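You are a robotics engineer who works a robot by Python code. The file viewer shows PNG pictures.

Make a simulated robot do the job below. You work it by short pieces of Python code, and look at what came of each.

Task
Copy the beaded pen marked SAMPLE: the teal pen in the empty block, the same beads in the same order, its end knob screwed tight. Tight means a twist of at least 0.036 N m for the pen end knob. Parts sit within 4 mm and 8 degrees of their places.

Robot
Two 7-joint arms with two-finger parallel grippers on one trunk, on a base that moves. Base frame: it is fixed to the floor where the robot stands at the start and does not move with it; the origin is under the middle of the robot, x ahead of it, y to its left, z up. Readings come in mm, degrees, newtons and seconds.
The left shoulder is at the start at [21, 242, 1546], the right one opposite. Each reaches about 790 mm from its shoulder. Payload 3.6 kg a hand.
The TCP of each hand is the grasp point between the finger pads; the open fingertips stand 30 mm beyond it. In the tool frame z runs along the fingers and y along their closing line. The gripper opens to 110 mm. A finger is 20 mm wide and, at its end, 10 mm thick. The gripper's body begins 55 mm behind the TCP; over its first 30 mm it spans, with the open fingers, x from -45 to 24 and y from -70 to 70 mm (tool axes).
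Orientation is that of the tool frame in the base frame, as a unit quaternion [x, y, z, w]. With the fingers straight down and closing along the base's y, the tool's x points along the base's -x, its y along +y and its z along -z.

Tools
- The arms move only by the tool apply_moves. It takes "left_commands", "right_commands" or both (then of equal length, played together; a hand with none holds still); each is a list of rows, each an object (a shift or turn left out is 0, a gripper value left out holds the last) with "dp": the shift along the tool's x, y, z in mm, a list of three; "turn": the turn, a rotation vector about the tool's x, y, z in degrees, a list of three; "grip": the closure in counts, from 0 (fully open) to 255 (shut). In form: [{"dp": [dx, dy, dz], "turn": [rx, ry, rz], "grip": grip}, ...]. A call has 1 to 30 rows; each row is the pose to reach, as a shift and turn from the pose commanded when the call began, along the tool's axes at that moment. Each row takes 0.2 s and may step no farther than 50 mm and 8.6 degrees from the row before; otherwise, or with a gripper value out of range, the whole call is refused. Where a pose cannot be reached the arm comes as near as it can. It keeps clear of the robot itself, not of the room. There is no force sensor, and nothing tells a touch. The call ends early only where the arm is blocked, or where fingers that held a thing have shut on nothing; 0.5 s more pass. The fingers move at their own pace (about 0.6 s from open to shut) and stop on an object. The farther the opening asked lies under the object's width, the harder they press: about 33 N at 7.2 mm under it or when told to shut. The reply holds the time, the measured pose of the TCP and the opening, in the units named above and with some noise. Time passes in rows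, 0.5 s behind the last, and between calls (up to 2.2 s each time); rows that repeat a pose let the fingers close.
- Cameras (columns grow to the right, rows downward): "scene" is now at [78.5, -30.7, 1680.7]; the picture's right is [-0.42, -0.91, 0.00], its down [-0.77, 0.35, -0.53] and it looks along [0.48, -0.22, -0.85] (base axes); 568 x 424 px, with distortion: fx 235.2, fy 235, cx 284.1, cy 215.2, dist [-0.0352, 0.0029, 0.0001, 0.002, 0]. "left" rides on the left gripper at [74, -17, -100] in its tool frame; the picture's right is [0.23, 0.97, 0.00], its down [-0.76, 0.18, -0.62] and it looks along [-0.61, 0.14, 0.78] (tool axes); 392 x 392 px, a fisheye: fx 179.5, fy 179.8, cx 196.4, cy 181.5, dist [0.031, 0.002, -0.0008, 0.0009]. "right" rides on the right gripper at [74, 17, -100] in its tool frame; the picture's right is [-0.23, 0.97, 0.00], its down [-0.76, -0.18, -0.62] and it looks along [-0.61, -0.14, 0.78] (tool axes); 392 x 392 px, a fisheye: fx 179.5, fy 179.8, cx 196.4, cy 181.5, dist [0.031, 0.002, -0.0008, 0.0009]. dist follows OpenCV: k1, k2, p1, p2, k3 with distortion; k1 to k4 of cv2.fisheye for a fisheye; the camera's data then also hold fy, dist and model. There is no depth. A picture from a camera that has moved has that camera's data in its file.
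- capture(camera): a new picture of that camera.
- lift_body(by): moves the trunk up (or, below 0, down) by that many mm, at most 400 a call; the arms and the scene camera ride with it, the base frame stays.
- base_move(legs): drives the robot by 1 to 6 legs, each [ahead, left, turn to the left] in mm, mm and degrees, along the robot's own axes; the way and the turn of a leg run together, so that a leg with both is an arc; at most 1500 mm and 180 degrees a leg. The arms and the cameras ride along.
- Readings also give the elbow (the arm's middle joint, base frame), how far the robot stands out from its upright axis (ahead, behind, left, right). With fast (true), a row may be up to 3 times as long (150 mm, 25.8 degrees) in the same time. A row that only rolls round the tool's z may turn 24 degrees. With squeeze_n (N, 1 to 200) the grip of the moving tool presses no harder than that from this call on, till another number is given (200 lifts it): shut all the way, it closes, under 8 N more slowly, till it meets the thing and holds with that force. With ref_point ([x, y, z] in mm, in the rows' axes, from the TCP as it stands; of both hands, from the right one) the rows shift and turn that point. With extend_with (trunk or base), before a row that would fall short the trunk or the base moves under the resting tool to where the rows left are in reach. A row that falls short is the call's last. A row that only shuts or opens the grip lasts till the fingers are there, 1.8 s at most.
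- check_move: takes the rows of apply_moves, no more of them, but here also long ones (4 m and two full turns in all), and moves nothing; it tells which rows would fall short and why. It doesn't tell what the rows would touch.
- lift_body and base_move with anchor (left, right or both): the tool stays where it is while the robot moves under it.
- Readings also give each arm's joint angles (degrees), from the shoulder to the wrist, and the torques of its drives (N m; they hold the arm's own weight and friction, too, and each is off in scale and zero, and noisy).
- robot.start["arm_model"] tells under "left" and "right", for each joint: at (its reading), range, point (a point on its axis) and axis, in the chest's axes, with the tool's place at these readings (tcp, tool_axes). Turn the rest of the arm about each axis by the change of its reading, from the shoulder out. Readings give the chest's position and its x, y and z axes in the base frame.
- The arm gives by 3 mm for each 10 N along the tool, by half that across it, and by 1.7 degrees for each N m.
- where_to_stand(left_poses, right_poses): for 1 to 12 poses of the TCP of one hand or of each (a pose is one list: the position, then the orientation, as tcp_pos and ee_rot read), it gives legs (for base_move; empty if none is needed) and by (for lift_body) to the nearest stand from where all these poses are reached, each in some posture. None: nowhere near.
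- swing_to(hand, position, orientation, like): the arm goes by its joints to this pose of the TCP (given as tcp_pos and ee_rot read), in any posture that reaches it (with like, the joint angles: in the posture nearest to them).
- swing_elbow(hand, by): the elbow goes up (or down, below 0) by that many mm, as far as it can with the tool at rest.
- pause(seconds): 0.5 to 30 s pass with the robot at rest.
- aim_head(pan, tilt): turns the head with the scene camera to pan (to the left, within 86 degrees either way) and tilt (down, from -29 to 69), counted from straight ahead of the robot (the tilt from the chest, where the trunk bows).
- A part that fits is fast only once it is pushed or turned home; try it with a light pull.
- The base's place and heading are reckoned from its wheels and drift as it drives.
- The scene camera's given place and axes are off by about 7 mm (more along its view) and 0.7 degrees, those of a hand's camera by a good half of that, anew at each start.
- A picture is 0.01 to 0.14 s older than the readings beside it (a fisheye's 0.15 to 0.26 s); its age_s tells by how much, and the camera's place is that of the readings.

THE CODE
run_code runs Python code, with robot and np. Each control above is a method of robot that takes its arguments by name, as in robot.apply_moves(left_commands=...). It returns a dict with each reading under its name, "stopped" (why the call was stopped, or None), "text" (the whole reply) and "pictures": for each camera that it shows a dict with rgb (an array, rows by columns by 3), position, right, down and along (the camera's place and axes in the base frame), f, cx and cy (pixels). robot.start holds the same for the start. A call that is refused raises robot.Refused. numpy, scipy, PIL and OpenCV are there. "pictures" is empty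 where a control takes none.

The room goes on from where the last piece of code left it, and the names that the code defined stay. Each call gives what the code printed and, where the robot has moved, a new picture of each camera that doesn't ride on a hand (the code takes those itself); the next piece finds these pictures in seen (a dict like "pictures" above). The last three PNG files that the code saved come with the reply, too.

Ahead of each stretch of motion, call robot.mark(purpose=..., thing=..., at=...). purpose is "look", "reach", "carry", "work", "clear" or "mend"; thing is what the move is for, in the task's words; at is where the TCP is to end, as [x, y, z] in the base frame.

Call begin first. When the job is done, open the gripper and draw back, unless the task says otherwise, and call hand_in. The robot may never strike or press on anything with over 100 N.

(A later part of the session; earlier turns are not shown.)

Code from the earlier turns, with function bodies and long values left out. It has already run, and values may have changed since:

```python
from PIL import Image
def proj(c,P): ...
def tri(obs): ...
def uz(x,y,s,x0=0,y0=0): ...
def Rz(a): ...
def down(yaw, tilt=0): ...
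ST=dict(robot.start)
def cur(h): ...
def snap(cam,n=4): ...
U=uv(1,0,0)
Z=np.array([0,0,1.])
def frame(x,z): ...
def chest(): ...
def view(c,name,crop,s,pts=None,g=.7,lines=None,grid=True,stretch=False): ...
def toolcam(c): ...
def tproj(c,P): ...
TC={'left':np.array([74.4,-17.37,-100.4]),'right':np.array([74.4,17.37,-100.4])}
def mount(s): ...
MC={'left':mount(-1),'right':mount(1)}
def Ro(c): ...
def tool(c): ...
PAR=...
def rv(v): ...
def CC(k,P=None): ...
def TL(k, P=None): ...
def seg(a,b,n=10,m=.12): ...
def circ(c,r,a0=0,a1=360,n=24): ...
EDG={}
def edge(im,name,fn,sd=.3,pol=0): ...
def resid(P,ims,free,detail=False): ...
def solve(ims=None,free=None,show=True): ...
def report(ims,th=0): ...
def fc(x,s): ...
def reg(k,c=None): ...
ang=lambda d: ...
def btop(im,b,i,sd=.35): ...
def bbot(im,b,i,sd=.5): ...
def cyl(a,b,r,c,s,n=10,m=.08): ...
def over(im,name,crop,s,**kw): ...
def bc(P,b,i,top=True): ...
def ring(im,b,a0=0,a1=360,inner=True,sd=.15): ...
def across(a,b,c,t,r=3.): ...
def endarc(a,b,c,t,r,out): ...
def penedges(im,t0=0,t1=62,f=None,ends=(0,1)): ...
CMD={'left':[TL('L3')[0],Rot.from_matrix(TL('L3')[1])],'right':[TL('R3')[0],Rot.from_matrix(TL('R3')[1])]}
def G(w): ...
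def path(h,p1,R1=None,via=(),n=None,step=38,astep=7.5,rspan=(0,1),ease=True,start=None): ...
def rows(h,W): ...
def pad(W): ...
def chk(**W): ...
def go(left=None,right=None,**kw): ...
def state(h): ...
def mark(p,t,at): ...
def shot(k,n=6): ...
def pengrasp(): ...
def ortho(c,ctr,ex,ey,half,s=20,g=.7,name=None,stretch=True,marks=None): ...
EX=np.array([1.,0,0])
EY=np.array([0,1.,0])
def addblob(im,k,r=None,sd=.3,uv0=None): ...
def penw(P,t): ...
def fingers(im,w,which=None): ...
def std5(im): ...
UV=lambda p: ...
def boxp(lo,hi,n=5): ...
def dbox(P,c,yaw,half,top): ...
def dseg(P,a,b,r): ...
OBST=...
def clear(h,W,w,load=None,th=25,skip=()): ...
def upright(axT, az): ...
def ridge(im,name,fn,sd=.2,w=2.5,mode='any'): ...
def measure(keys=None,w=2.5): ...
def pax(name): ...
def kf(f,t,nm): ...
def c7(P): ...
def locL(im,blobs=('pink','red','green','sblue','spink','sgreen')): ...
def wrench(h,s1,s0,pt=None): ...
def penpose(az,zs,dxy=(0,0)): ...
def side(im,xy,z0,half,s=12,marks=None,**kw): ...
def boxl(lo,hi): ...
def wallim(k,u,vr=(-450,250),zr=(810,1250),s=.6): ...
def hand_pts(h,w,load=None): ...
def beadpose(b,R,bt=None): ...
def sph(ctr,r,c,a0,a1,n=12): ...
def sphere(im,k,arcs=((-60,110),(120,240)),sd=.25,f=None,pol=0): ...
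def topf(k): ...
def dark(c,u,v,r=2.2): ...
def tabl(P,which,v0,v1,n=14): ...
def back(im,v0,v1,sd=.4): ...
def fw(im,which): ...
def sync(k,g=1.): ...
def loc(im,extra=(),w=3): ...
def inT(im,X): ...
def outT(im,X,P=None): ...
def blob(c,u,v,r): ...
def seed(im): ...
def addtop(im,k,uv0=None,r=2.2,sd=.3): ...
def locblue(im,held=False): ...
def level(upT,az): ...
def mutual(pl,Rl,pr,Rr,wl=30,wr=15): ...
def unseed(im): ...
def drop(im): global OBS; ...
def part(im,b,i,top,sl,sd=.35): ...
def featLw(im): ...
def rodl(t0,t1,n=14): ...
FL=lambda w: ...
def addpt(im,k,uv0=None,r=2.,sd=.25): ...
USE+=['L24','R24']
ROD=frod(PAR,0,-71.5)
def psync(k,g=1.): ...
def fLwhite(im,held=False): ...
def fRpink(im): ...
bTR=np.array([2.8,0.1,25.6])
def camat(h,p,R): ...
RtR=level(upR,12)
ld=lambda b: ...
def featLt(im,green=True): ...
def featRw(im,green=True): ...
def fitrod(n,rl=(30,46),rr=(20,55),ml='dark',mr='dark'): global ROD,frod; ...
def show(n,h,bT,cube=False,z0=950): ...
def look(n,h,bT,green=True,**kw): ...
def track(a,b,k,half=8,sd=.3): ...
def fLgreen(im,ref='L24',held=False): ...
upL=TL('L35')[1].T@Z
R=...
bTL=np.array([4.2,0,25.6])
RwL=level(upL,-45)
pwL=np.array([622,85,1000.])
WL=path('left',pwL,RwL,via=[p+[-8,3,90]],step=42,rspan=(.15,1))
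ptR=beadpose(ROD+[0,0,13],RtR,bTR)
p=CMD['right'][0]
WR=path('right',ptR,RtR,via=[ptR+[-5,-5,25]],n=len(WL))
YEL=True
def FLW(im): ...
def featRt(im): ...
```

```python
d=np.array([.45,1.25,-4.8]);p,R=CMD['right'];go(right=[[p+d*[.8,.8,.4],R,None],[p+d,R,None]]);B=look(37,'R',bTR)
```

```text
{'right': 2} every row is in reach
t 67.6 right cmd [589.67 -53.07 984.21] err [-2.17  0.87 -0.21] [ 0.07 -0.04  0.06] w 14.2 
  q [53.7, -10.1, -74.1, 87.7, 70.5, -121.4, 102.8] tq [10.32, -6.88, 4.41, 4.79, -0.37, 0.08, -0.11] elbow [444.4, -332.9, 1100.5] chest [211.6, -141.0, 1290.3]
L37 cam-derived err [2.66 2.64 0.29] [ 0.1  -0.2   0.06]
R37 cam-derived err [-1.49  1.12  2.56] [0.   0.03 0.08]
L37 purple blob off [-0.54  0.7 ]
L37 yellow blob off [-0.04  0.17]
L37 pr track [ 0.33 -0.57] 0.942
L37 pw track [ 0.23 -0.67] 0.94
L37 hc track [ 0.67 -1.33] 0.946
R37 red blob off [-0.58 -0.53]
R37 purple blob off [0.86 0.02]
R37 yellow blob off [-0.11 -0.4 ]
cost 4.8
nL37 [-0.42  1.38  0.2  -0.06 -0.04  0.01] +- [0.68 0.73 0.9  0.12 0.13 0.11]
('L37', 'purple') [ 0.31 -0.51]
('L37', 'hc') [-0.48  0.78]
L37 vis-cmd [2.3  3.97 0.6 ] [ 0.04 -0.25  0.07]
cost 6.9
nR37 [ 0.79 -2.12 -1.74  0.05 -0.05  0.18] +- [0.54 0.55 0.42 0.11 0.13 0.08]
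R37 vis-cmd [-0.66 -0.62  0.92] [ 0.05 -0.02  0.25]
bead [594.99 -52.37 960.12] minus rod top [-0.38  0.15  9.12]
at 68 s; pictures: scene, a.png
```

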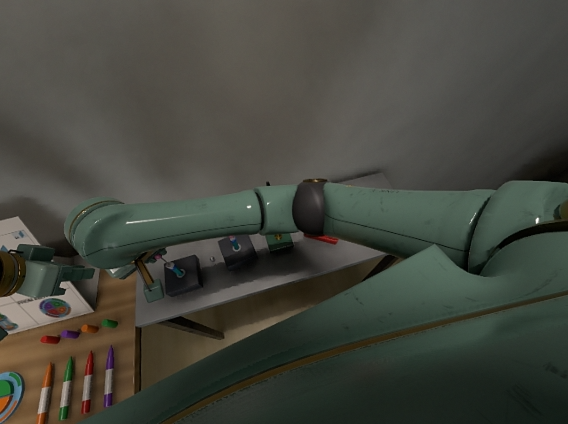

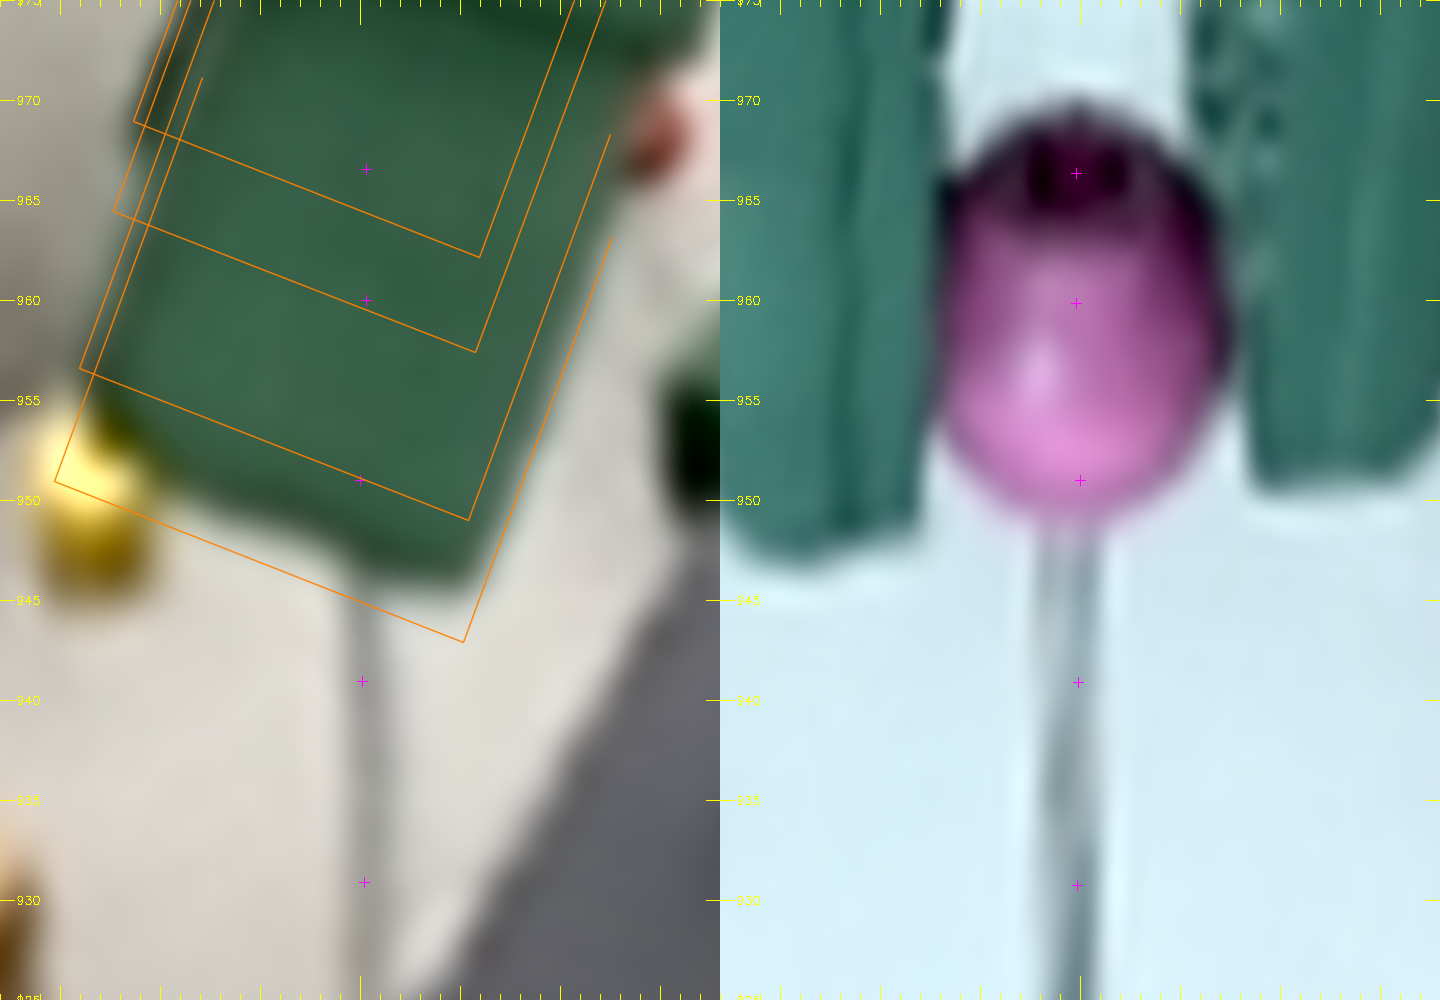

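```python
S37=dict(ST);p,R=CMD['right'];go(right=path('right',p+[.2,.1,-8.5],R,n=3));print(wrench('right',ST,S37,bTR)[0]);B=look(38,'R',bTR)
```

```text
{'right': 3} every row is in reach
t 68.4 right cmd [589.87 -52.97 975.71] err [-1.27 -1.43 -0.01] [0.04 0.07 0.18] w 14.2 
  q [53.1, -9.9, -74.7, 87.0, 69.1, -119.5, 101.7] tq [9.9, -6.6, 4.37, 4.8, -0.39, 0.06, -0.13] elbow [436.1, -335.4, 1096.3] chest [211.8, -141.1, 1290.3]
[-0.23  0.06  0.69]
L38 cam-derived err [2.74 2.52 0.29] [ 0.09 -0.19  0.05]
R38 cam-derived err [-0.88  1.1   2.22] [-0.    0.1   0.07]
L38 purple blob off [-0.38  0.75]
L38 yellow blob off [0.49 0.32]
L38 pr track [ 0.33 -0.67] 0.934
L38 pw track [ 0.33 -0.57] 0.943
L38 hc track [ 0.77 -1.1 ] 0.944
R38 red blob off [-0.69 -0.14]
R38 purple blob off [-1.08  0.4 ]
R38 yellow blob off [-0.68 -0.16]
cost 4.3
nL38 [-0.46  1.36  0.14 -0.05 -0.04 -0.03] +- [0.68 0.73 0.89 0.12 0.13 0.11]
('L38', 'hc') [-0.6   0.58]
L38 vis-cmd [2.3  3.77 0.53] [ 0.03 -0.24  0.02]
cost 5.0
nR38 [-0.63 -0.68 -0.3   0.07 -0.02  0.22] +- [0.51 0.5  0.41 0.1  0.12 0.08]
R38 vis-cmd [-1.51  0.91  1.96] [0.07 0.08 0.29]
bead [594.29 -50.72 952.65] minus rod top [-1.09  1.79  1.65]
at 68 s; pictures: scene, a.png
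```

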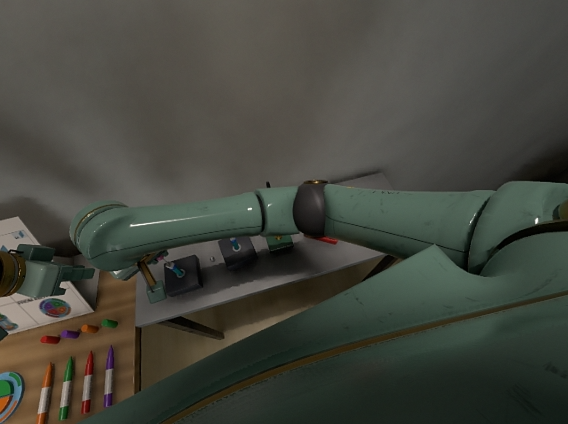

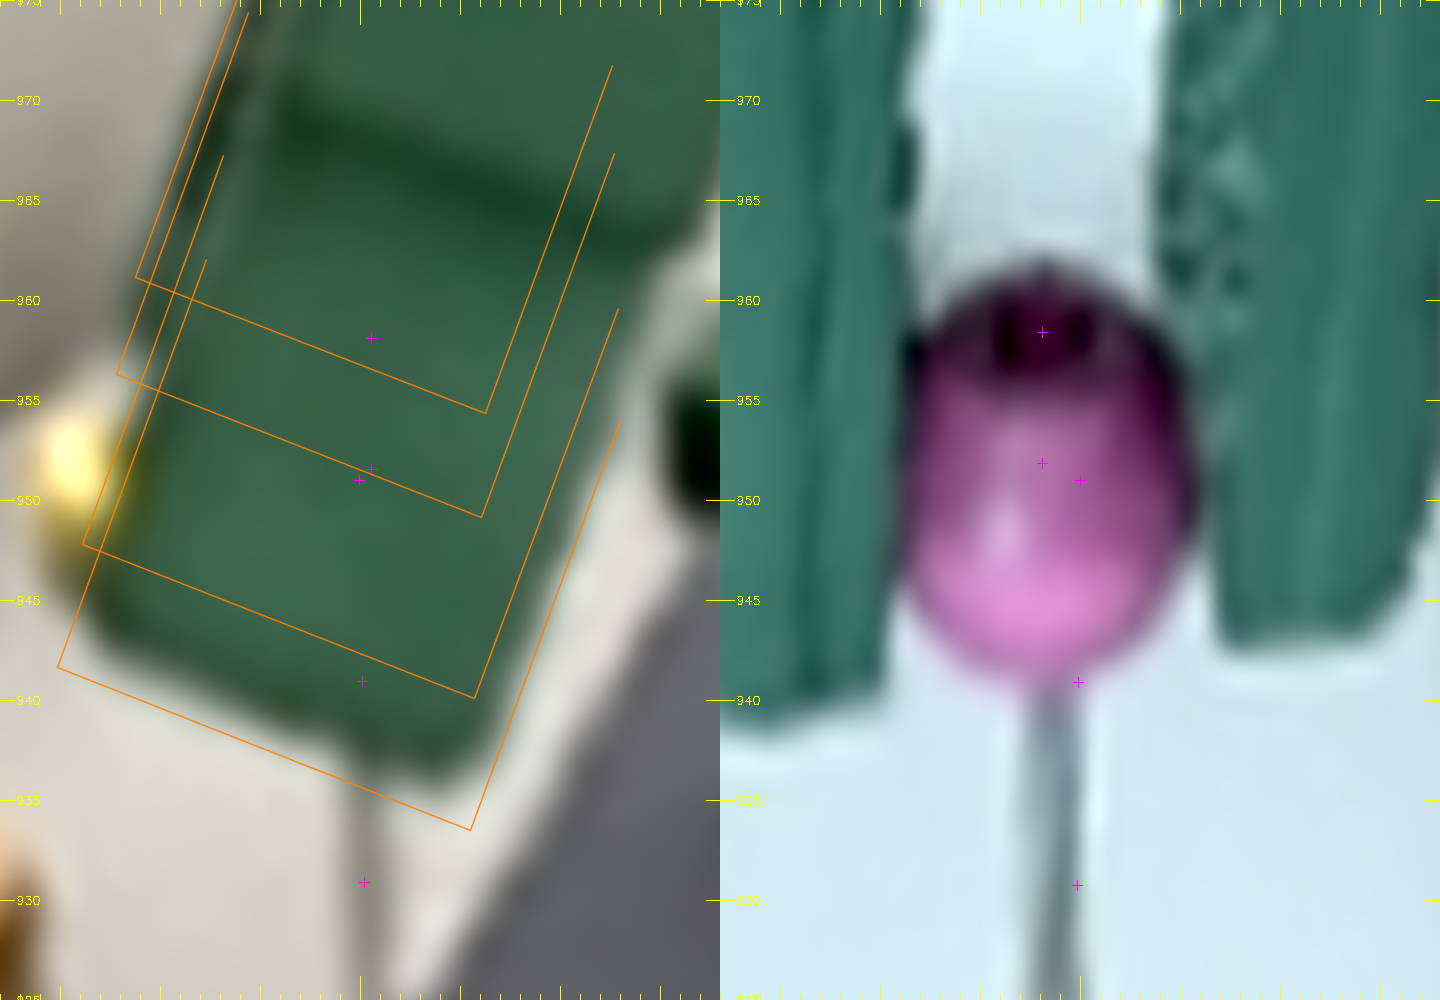

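```python
p,R=CMD['right'];go(right=path('right',p+[.4,-1.1,-39.3],R,via=[p+[.4,-1.1,-10]],step=15));F=wrench('right',ST,S37,bTR)[0];print(F);shot('R39');shot('L39');PAR['nL39']=PAR['nL38'].copy()
featRt('R39');loc('R39',w=2.5);B=outT('R39',bTR);print(B)
if np.linalg.norm(F)<8 and B[2]<915.5:
    p,R=CMD['right'];mark('clear','pink bead',p-40*Rz(12).apply(EX));go(right=[[p,R,G(30)]])
STACK=919
Image.fromarray(np.vstack([np.hstack([ortho(CC(k),PAR['yellow']+[0,0,6.3],EX,EY,13,s=16) for k in ks]) for ks in (('R15','R16','R39'),('R36','L28','L3'))])).save('b.png')
a=np.radians(np.arange(0,361,15));cyr=lambda r,z:np.stack([r*np.cos(a),r*np.sin(a),0*a+z],1)
RINGS=[cyr(28,-108),cyr(33,-125),cyr(33,-142),cyr(36,-165),cyr(40,-190)]
p,R=TL('L3');c=CC('S3');A=view(c,None,(0,180,150,290),6,lines=[proj(c,p+l@R.T) for l in RINGS+boxl([-24,-55,-102],[24,55,-55])])
p,R=TL('R15');c=CC('L15');Bv=view(c,None,(10,110,90,220),6,lines=[proj(c,p+l@R.T) for l in RINGS+[TC['right']+b@MC['right'].T for b in boxl([-13,-13,-26],[13,13,0])]])
Image.fromarray(np.hstack([A,Bv])).save('c.png');view(CC('R39'),'a.png',(0,40,300,240),4);
print(tri([(CC('R28'),*uz(304,843,4)),(CC('L2'),*uz(521,51,3)),(CC('L15'),*uz(325,678,4))]),tri([(CC('R28'),*uz(338,566,4)),(CC('L28'),*uz(321,626,4)),(CC('L15'),*uz(289,503,4))]))
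```

```text
{'right': 4} every row is in reach
t 69.6 right cmd [590.27 -54.07 936.41] err [ 0.43  1.77 -0.01] [-0.05  0.06  0.04] w 14.2 
  q [50.8, -9.3, -77.5, 82.9, 62.4, -110.8, 96.9] tq [8.92, -5.49, 3.83, 4.91, -0.24, 0.13, -0.12] elbow [431.4, -338.6, 1083.8] chest [211.4, -141.1, 1290.3]
[-0.26 -0.11  3.17]
R39 cam-derived err [-0.29  2.14  3.12] [ 0.06 -0.06  0.05]
L39 cam-derived err [2.14 1.61 0.09] [ 0.03 -0.22  0.03]
R39 red blob off [ 0.54 -0.81]
R39 purple blob off [0.57 0.43]
R39 yellow blob off [ 0.8  -0.73]
cost 7.4
nR39 [-0.16 -2.12 -0.05 -0.06  0.01  0.14] +- [0.43 0.43 0.37 0.1  0.13 0.08]
R39 vis-cmd [-0.47  0.2   3.05] [ 0.   -0.05  0.19]
[595.79 -52.56 914.45]
{'right': 1} every row is in reach
t 70.1 right cmd [590.27 -54.07 936.41] err [-0.47  2.47 -1.41] [-0.05  0.06  0.04] w 30.0 
  q [50.6, -9.4, -77.7, 82.7, 62.2, -110.6, 96.8] tq [10.08, -7.17, 4.36, 5.4, -0.26, -0.02, -0.05] elbow [429.3, -334.3, 1087.3] chest [211.8, -141.0, 1290.2]
(array([ 627.91, -344.52,  965.44]), [1.5, 0.6, 1.2]) (array([ 576.86, -328.01,  869.01]), [0.9, 0.4, 1.1])
at 70 s; pictures: scene, b.png, c.png, a.png
```

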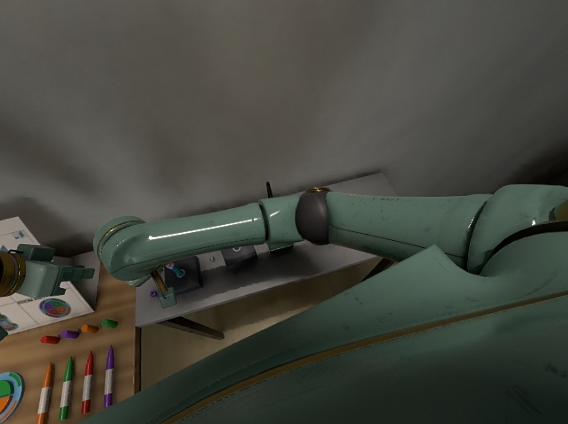

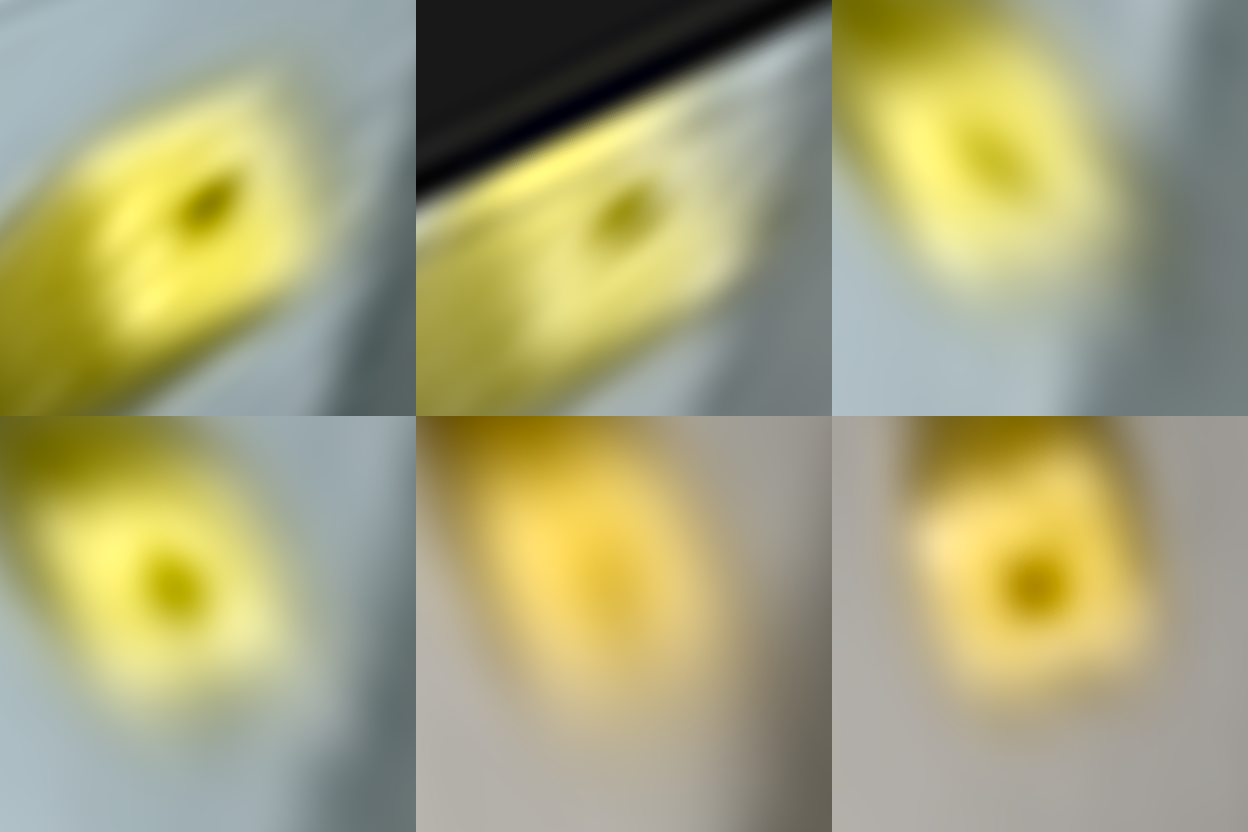

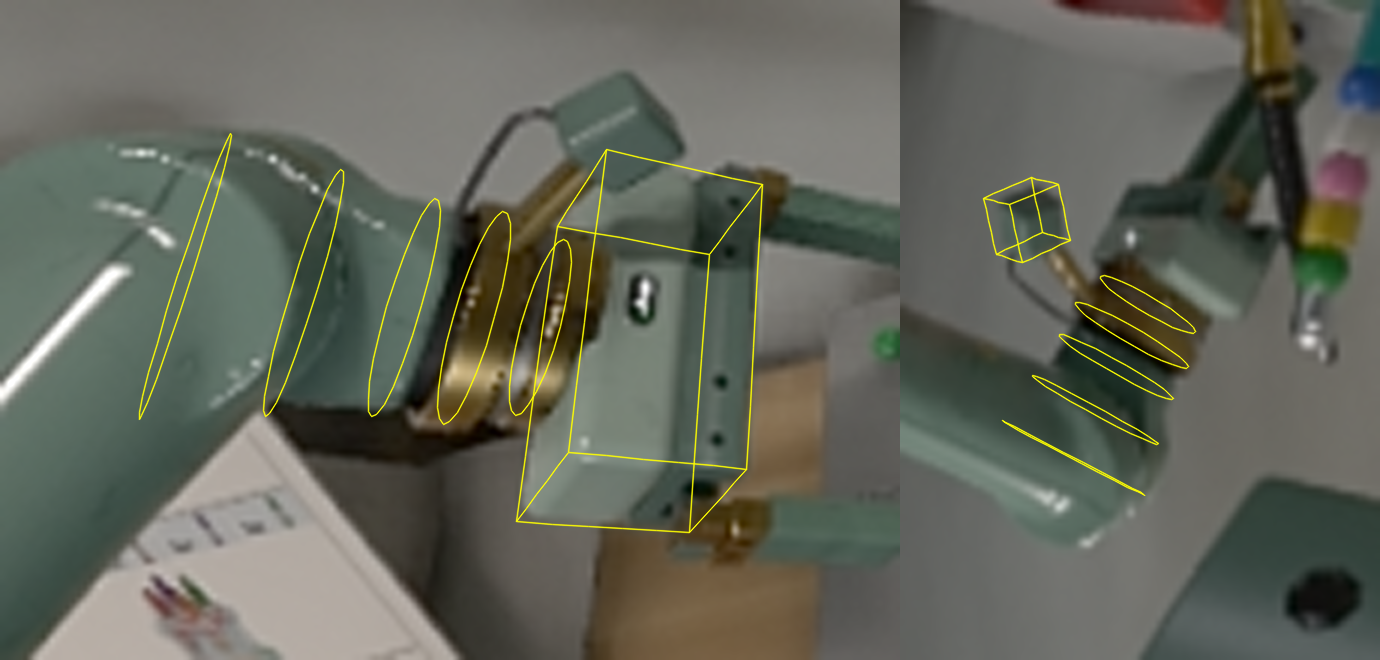

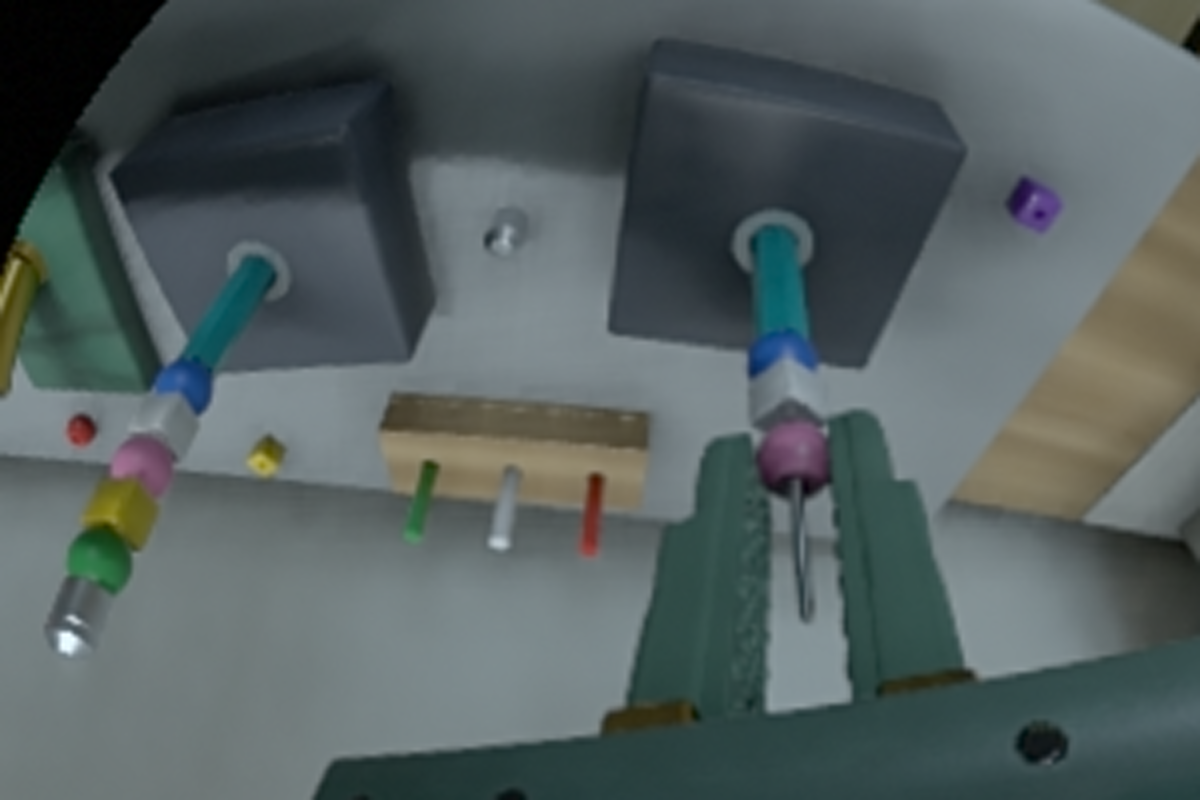

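```python
def hand_pts(h,w,load=None):
    a=np.radians(np.arange(0,360,10));cy=lambda r,z:np.stack([r*np.cos(a),r*np.sin(a),0*a+z],1)
    D={'fing':np.vstack([boxp([-10,w/2,10],[10,w/2+10,30],4),boxp([-10,-w/2-10,10],[10,-w/2,30],4),boxp([-11,w/2,-55],[11,w/2+15,10],6),boxp([-11,-w/2-15,-55],[11,-w/2,10],6)]),
       'body':np.vstack([boxp([-24,-54,-102],[24,54,-55],11),boxp([-45,-19,-90],[-24,19,-57],4)]),'wrist':np.vstack([cy(30,-108),cy(34,-117),cy(34,-125),cy(34,-133),cy(34,-142),cy(36,-152),cy(41,-165),cy(44,-178),cy(44,-190),cy(42,-205),cy(32,-222)]),
       'cam':np.vstack([TC[h]+boxp([-14,-14,-28],[14,14,2],5)@MC[h].T,seg(TC[h]+[5,0,-15],[30,0,-130],5,0)])}
    if load is not None:D['load']=load
    return D
OBST['deskpen']=lambda P:np.minimum(np.minimum(dseg(P,[551,-321,815],[607,-338,925],7.5),dseg(P,[551,-321,815],[627,-344.5,963],4.5)),dbox(P,[569.5,-326],-16.5,[56,35],815))
OBST['sample']=lambda P:dseg(P,[579,-207,835],[579,-207,953],9);OBST['wall']=lambda P:771-P@U
OBST['pegs']=lambda P:np.minimum(dbox(P,[699.3,-157.5],-14.5,[4,39],858),dbox(P,[699.3,-157.5],-14.5,[20,55],824))
D=hand_pts('right',26);Pall=np.vstack(list(D.values()))
for az in (0,6,10,14,18,22):
    for tl in (15,18,21,24):
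        R=down(az,tl);p=beadpose(PAR['yellow'],R);Q=p+R.apply(Pall);print(az,tl,{o:round(float(OBST[o](Q).min())) for o in ('wall','deskpen','sample','pegs')},{k:round(float(OBST['deskpen'](p+R.apply(v)).min())) for k,v in D.items()})
```

```text
0 15 {'wall': 1, 'deskpen': 20, 'sample': 34, 'pegs': 42} {'fing': 44, 'body': 20, 'wrist': 25, 'cam': 46}
0 18 {'wall': 6, 'deskpen': 14, 'sample': 35, 'pegs': 42} {'fing': 43, 'body': 14, 'wrist': 23, 'cam': 45}
0 21 {'wall': 11, 'deskpen': 9, 'sample': 36, 'pegs': 42} {'fing': 41, 'body': 9, 'wrist': 21, 'cam': 45}
0 24 {'wall': 11, 'deskpen': 6, 'sample': 36, 'pegs': 42} {'fing': 39, 'body': 6, 'wrist': 20, 'cam': 45}
6 15 {'wall': 0, 'deskpen': 21, 'sample': 46, 'pegs': 41} {'fing': 46, 'body': 25, 'wrist': 21, 'cam': 36}
6 18 {'wall': 5, 'deskpen': 18, 'sample': 45, 'pegs': 42} {'fing': 45, 'body': 20, 'wrist': 18, 'cam': 35}
6 21 {'wall': 9, 'deskpen': 14, 'sample': 40, 'pegs': 42} {'fing': 43, 'body': 14, 'wrist': 16, 'cam': 35}
6 24 {'wall': 9, 'deskpen': 10, 'sample': 36, 'pegs': 43} {'fing': 41, 'body': 10, 'wrist': 14, 'cam': 34}
10 15 {'wall': 0, 'deskpen': 19, 'sample': 49, 'pegs': 42} {'fing': 47, 'body': 27, 'wrist': 19, 'cam': 30}
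10 18 {'wall': 4, 'deskpen': 15, 'sample': 45, 'pegs': 42} {'fing': 46, 'body': 23, 'wrist': 15, 'cam': 29}
10 21 {'wall': 8, 'deskpen': 12, 'sample': 41, 'pegs': 42} {'fing': 44, 'body': 17, 'wrist': 12, 'cam': 27}
10 24 {'wall': 8, 'deskpen': 9, 'sample': 38, 'pegs': 43} {'fing': 42, 'body': 13, 'wrist': 9, 'cam': 26}
14 15 {'wall': -1, 'deskpen': 17, 'sample': 50, 'pegs': 42} {'fing': 48, 'body': 30, 'wrist': 17, 'cam': 22}
14 18 {'wall': 3, 'deskpen': 12, 'sample': 46, 'pegs': 42} {'fing': 46, 'body': 25, 'wrist': 12, 'cam': 21}
14 21 {'wall': 7, 'deskpen': 8, 'sample': 43, 'pegs': 43} {'fing': 45, 'body': 19, 'wrist': 8, 'cam': 20}
14 24 {'wall': 7, 'deskpen': 5, 'sample': 41, 'pegs': 43} {'fing': 43, 'body': 15, 'wrist': 5, 'cam': 19}
18 15 {'wall': -4, 'deskpen': 15, 'sample': 51, 'pegs': 42} {'fing': 49, 'body': 32, 'wrist': 15, 'cam': 15}
18 18 {'wall': 0, 'deskpen': 9, 'sample': 48, 'pegs': 43} {'fing': 47, 'body': 27, 'wrist': 9, 'cam': 14}
18 21 {'wall': 3, 'deskpen': 4, 'sample': 46, 'pegs': 43} {'fing': 46, 'body': 22, 'wrist': 4, 'cam': 12}
18 24 {'wall': 6, 'deskpen': 1, 'sample': 45, 'pegs': 44} {'fing': 44, 'body': 17, 'wrist': 1, 'cam': 11}
22 15 {'wall': -7, 'deskpen': 8, 'sample': 53, 'pegs': 43} {'fing': 50, 'body': 34, 'wrist': 12, 'cam': 8}
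22 18 {'wall': -3, 'deskpen': 6, 'sample': 51, 'pegs': 43} {'fing': 48, 'body': 29, 'wrist': 6, 'cam': 7}
22 21 {'wall': 0, 'deskpen': 1, 'sample': 50, 'pegs': 44} {'fing': 47, 'body': 23, 'wrist': 1, 'cam': 6}
22 24 {'wall': 4, 'deskpen': -3, 'sample': 50, 'pegs': 44} {'fing': 45, 'body': 18, 'wrist': -3, 'cam': 5}
at 70 s; pictures: none, as the robot has not moved
```

```python
CMD['right'][0]=CMD['right'][0]+[-.7,0,1.3]
Ry=down(10,20.5);py=beadpose(PAR['yellow'],Ry)
def cl(p,R,obs=('wall','deskpen','sample','pegs')):
    Q=p+R.apply(Pall);return [round(float(OBST[o](Q).min())) for o in obs]
for dz in (0,8,14,25,40,60,80,100,130):
    best=max(((min(cl(py+[dx,dy,dz],Ry)),dx,dy) for dx in range(-20,21,4) for dy in range(0,61,5)));print(dz,best,cl(py+[0,0,dz],Ry),cl(py+[2,15,dz],Ry),cl(py+[3,30,dz],Ry))
p,R=CMD['right'];hd=Rz(12).apply(EX)
phy=py+[-1,7,19]
WR=path('right',phy,Ry,via=[p-12*hd+[0,0,25],p-25*hd+[0,0,75],[610,-150,1040],py+[-3,35,150],py+[-1,30,55]],step=42);clear('right',WR,30,th=40);chk(right=WR)
print([round(mutual(*CMD['left'],b[0],b[1],15,30)) for b in WR]);print(np.array([w[0] for w in WR]))
```

```text
0 (19, -4, 25) [8, 12, 42, 42] [10, 22, 35, 27] [13, 28, 26, 13]
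8 (19, -4, 25) [8, 13, 42, 44] [10, 20, 35, 29] [13, 28, 26, 14]
14 (19, -4, 25) [8, 14, 42, 44] [10, 18, 35, 29] [13, 27, 26, 14]
25 (20, -8, 30) [8, 9, 42, 45] [10, 14, 35, 31] [13, 25, 26, 17]
40 (21, -4, 35) [8, 4, 42, 51] [10, 10, 35, 38] [13, 23, 26, 28]
60 (24, -8, 35) [8, 8, 47, 63] [10, 14, 41, 50] [13, 26, 26, 35]
80 (29, -12, 35) [8, 15, 52, 70] [10, 20, 44, 57] [13, 31, 30, 44]
100 (36, -16, 55) [8, 22, 57, 80] [10, 27, 53, 68] [13, 36, 41, 58]
130 (44, -20, 60) [8, 45, 73, 100] [10, 47, 69, 91] [13, 54, 66, 83]
clearance {('fing', 'mypen'): (7.3, 0.5), ('fing', 'wall'): (10.1, 13), ('body', 'wall'): (10.7, 13), ('body', 'deskpen'): (9.2, 12.5), ('cam', 'sample'): (30.6, 10.5), ('body', 'sample'): (31.5, 12), ('fing', 'pegs'): (33.6, 12.5), ('fing', 'table'): (19.9, 13), ('wrist', 'deskpen'): (21.1, 13)}
{'right': 13} every row is in reach
[56, 55, 63, 92, 126, 162, 197, 229, 251, 260, 270, 280, 289]
[[ 582.12  -55.65  954.92]
 [ 573.75  -57.43  979.35]
 [ 571.49  -67.76 1007.65]
 [ 583.95  -97.24 1023.96]
 [ 601.73 -131.61 1030.74]
 [ 622.57 -166.87 1025.98]
 [ 644.24 -199.88 1011.83]
 [ 664.06 -228.87  990.21]
 [ 677.29 -248.61  959.21]
 [ 680.36 -254.17  923.77]
 [ 680.85 -260.32  892.72]
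 [ 681.08 -269.56  868.55]
 [ 681.12 -278.71  852.12]]
at 71 s; pictures: scene
```

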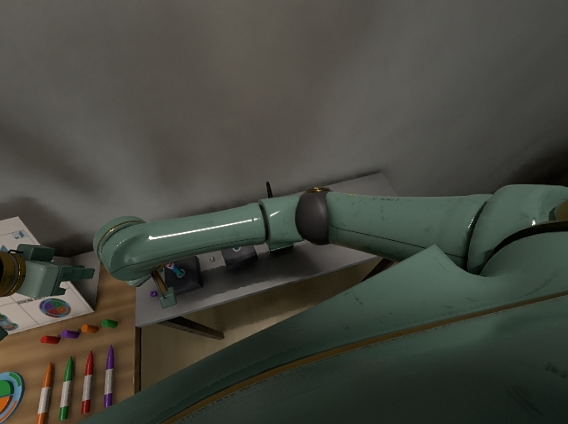

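```python
phy=py+[0,16,20]
WR=path('right',phy,Ry,via=[p-12*hd+[0,0,25],p-25*hd+[0,0,70],[610,-150,1030],py+[-3,38,150],py+[0,35,55]],step=42);clear('right',WR,30,th=30)
mark('reach','yellow bead',py);go(right=WR);shot('R40',8);shot('L40',8);PAR['nL40']=PAR['nL38'].copy()
for im,n in (('L40','b.png'),('R40','c.png')):
    c=CC(im);view(c,n,(0,0,392,260),4,pts=proj(c,[PAR['shole'],PAR['red'],PAR['yellow']+[0,0,6.4],PAR['pw'],PAR['pr']]))
```

```text
clearance {('fing', 'mypen'): (7.2, 0.5), ('fing', 'wall'): (11.7, 13), ('body', 'wall'): (12.3, 13), ('cam', 'sample'): (25.9, 11), ('body', 'deskpen'): (14.5, 12.5), ('fing', 'pegs'): (26.5, 12.5), ('body', 'sample'): (29.4, 12), ('fing', 'table'): (20.9, 13)}
{'right': 13} every row is in reach
t 73.7 right cmd [ 682.12 -269.71  853.12] err [-2.92  0.31 -1.62] [-0.21 -0.22 -0.36] w 30.0 
  q [43.9, 14.8, -62.9, 78.6, 53.4, -84.6, 61.3] tq [11.84, -1.14, 4.13, 5.67, -0.31, 0.24, -0.03] elbow [394.4, -467.4, 1060.7] chest [211.8, -141.2, 1290.3]
R40 cam-derived err [-2.68  2.12  0.77] [-0.15 -0.31 -0.28]
L40 cam-derived err [ 2.42  1.52 -0.15] [ 0.03 -0.2   0.03]
at 74 s; pictures: scene, b.png, c.png
```

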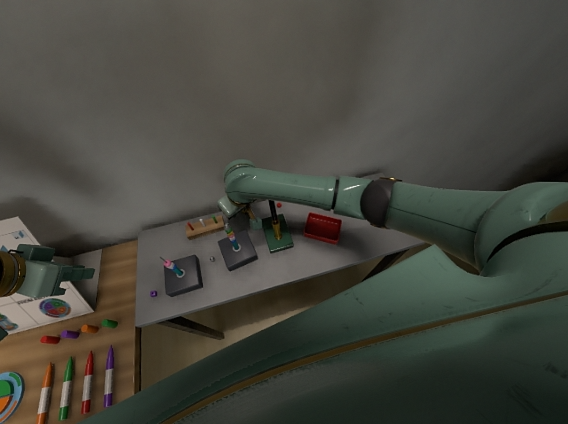

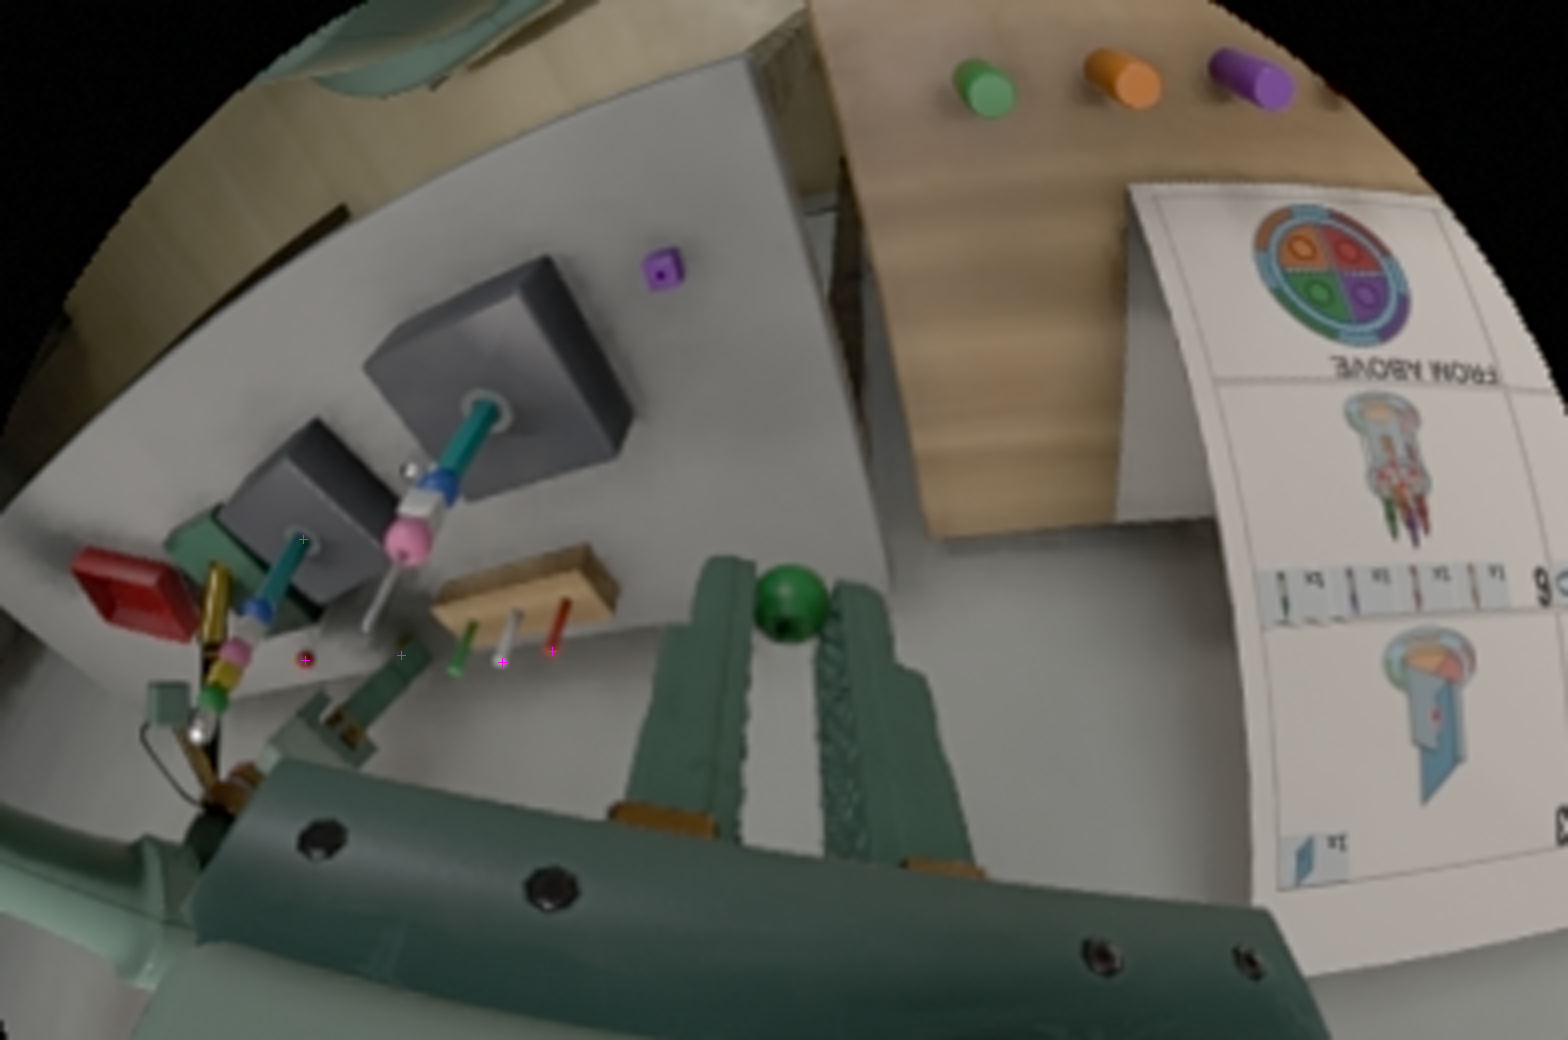

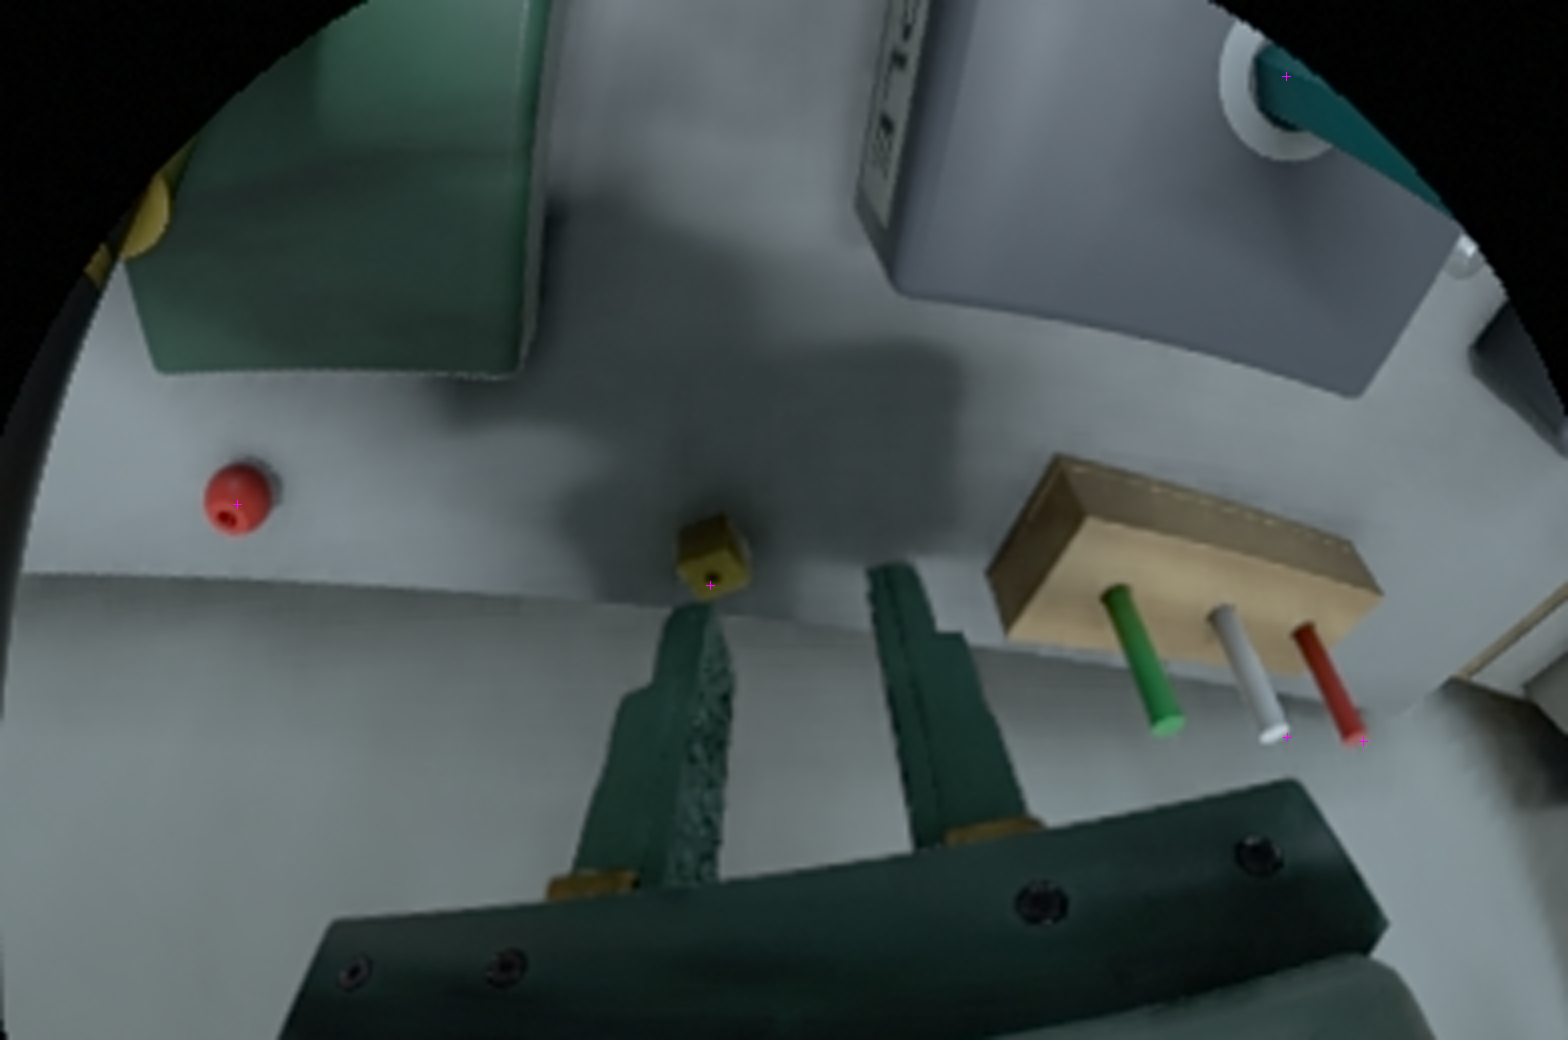

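```python
def fRy(im,held=False):
    addblob(im,'red',sd=2);
    if not held:addblob(im,'yellow',sd=3)
    solve([im],['n'+im],show=False);addtop(im,'red')
    if not held:addtop(im,'yellow',r=1.8)
    solve([im],['n'+im],show=False);sphere(im,'red',((-60,50),(130,240)));btop(im,1,3,.6);part(im,1,2,1,slice(9,16),.6)
fRy('R40');ring('R40',1,-110,10,sd=.3);loc('R40',w=3);USE+=['R40','L28','R28','R36','R39'];solve(['R40','R36','R39','L28','R15','L3'],['nR40','yellow'],show=2)
over('R40','a.png',(0,0,392,200),4)
c=CC('R40');ortho(c,PAR['yellow']+[0,0,6.4],EX,EY,13,s=30,name='b.png',marks=[Rz(a).apply([9.2,0,0])[:2] for a in (67,157,247,337)]);
```

```text
R40 red blob off [-0.56 -0.15]
R40 yellow blob off [1.13 1.25]
R40 red top off [ 0.26 -1.74]
R40 yellow top off [ 0.55 -2.04]
cost 10.9
nR40 [ 0.05 -2.12 -1.35 -0.13 -0.18  0.28] +- [0.37 0.37 0.27 0.11 0.22 0.08]
('R40', 'red') [ 0.87 -1.35]
('R40', 'yellow') [-0.28 -2.1 ]
('R40', 'yellow_top') [0.26 1.07]
R40 vis-cmd [-2.42  0.35 -0.25] [-0.28 -0.5  -0.  ]
cost 43.7
nR40 [ 0.09 -2.2  -1.3  -0.12 -0.16  0.28] +- [0.34 0.37 0.26 0.11 0.2  0.08]
yellow [ 687.18 -284.98  807.16] +- [0.31 0.22 0.29]
at 74 s; pictures: a.png, b.png
```

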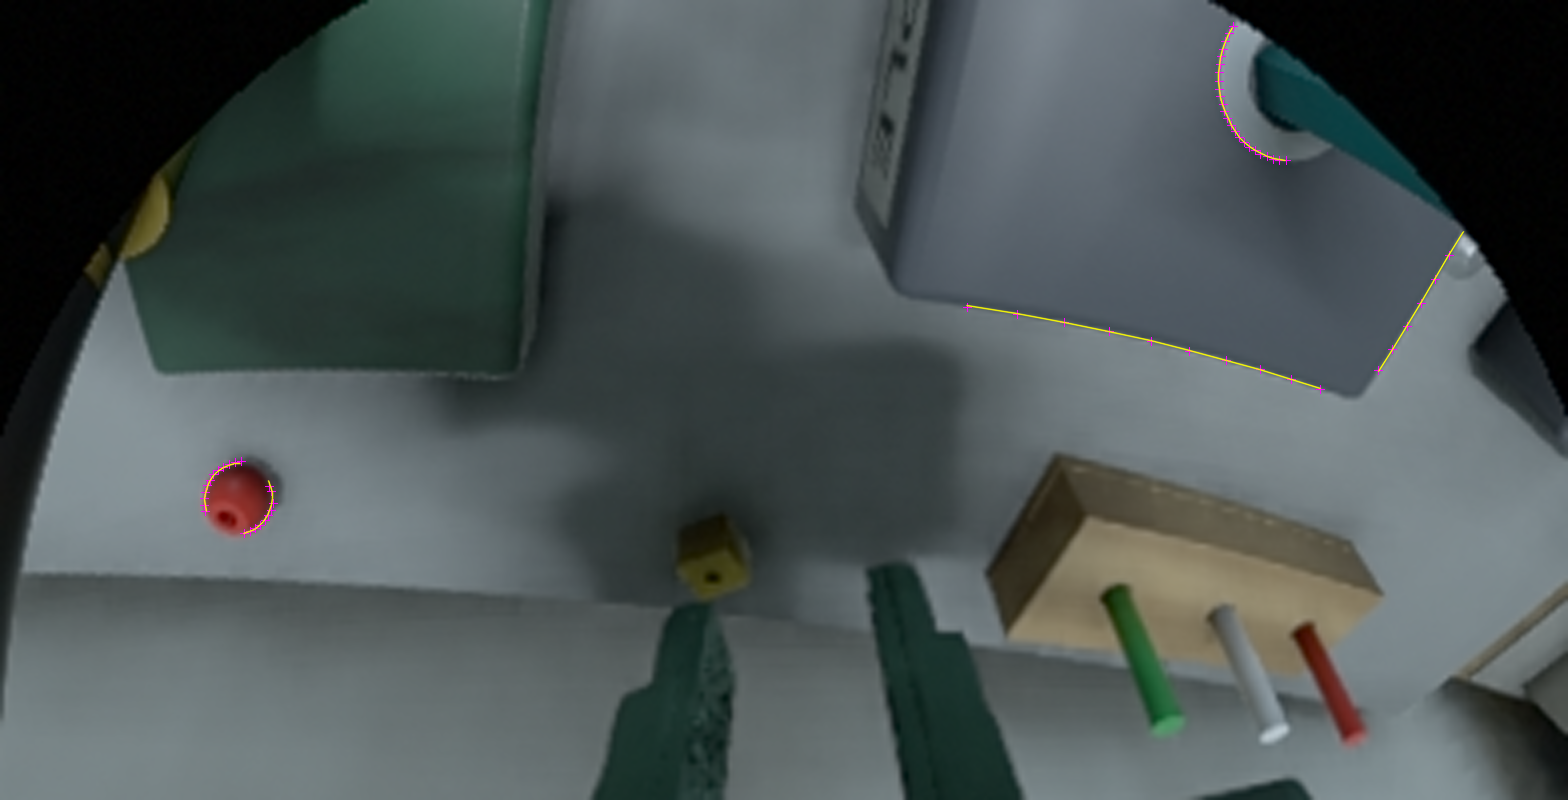

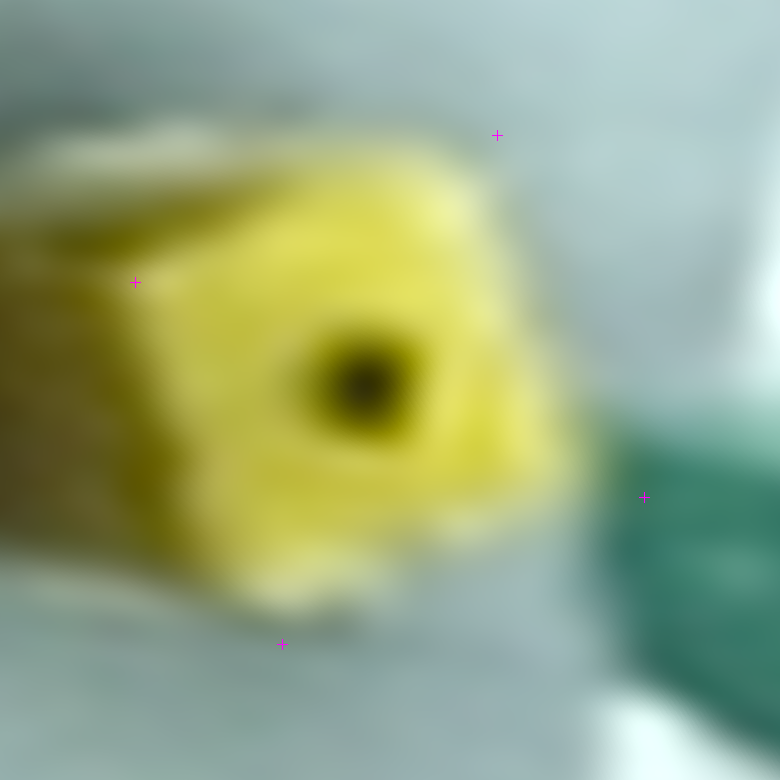

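```python
psync('R40',.85);py=beadpose(PAR['yellow']+[-.4,0,.3],Ry,np.array([3,0,26.4]));mark('reach','yellow bead',py)
W=[[py+[0,8,19],Ry,None],[py+[0,1.5,15.5],Ry,None],[py+[0,0,9],Ry,G(25)],[py+[0,0,3],Ry,None],[py,Ry,None]];clear('right',W,28,th=25)
go(right=W);shot('R41',8);fRy('R41');loc('R41',w=3);print(inT('R41',PAR['yellow']),outT('R41',[10,0,30]))
over('R41','a.png',(0,0,392,260),3);view(CC('R41'),'b.png',(160,120,240,200),9,g=.5);
```

```text
clearance {('fing', 'table'): (1.0, 5), ('fing', 'wall'): (9.2, 5), ('body', 'wall'): (9.3, 5), ('body', 'deskpen'): (11.2, 1), ('wrist', 'deskpen'): (11.6, 5)}
{'right': 5} every row is in reach
t 75.1 right cmd [ 680.44 -286.1   833.24] err [ 0.06  0.3  -1.54] [ 0.01 -0.09 -0.32] w 26.3 
  q [43.0, 15.9, -62.8, 76.0, 52.5, -80.2, 57.7] tq [11.85, -1.6, 4.13, 5.65, -0.3, 0.14, -0.05] elbow [386.8, -472.7, 1060.8] chest [211.7, -141.2, 1290.3]
R41 cam-derived err [0.15 0.71 0.06] [-0.09 -0.1  -0.21]
R41 red blob off [0.2  0.86]
R41 yellow blob off [1.77 3.01]
R41 red top off [ 0.83 -1.69]
R41 yellow top off [ 0.84 -1.76]
cost 9.3
nR41 [-0.46 -1.26 -0.84 -0.15 -0.15  0.16] +- [0.3  0.5  0.25 0.12 0.19 0.12]
('R41', 'red') [ 0.94 -1.7 ]
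('R41', 'yellow') [-0.59 -3.21]
('R41', 'yellow_top') [-0.    0.85]
R41 vis-cmd [-0.14 -0.44 -0.51] [-0.24 -0.25 -0.05]
[ 2.46  0.47 26.41] [ 681.57 -286.47  801.14]
at 75 s; pictures: scene, a.png, b.png
```

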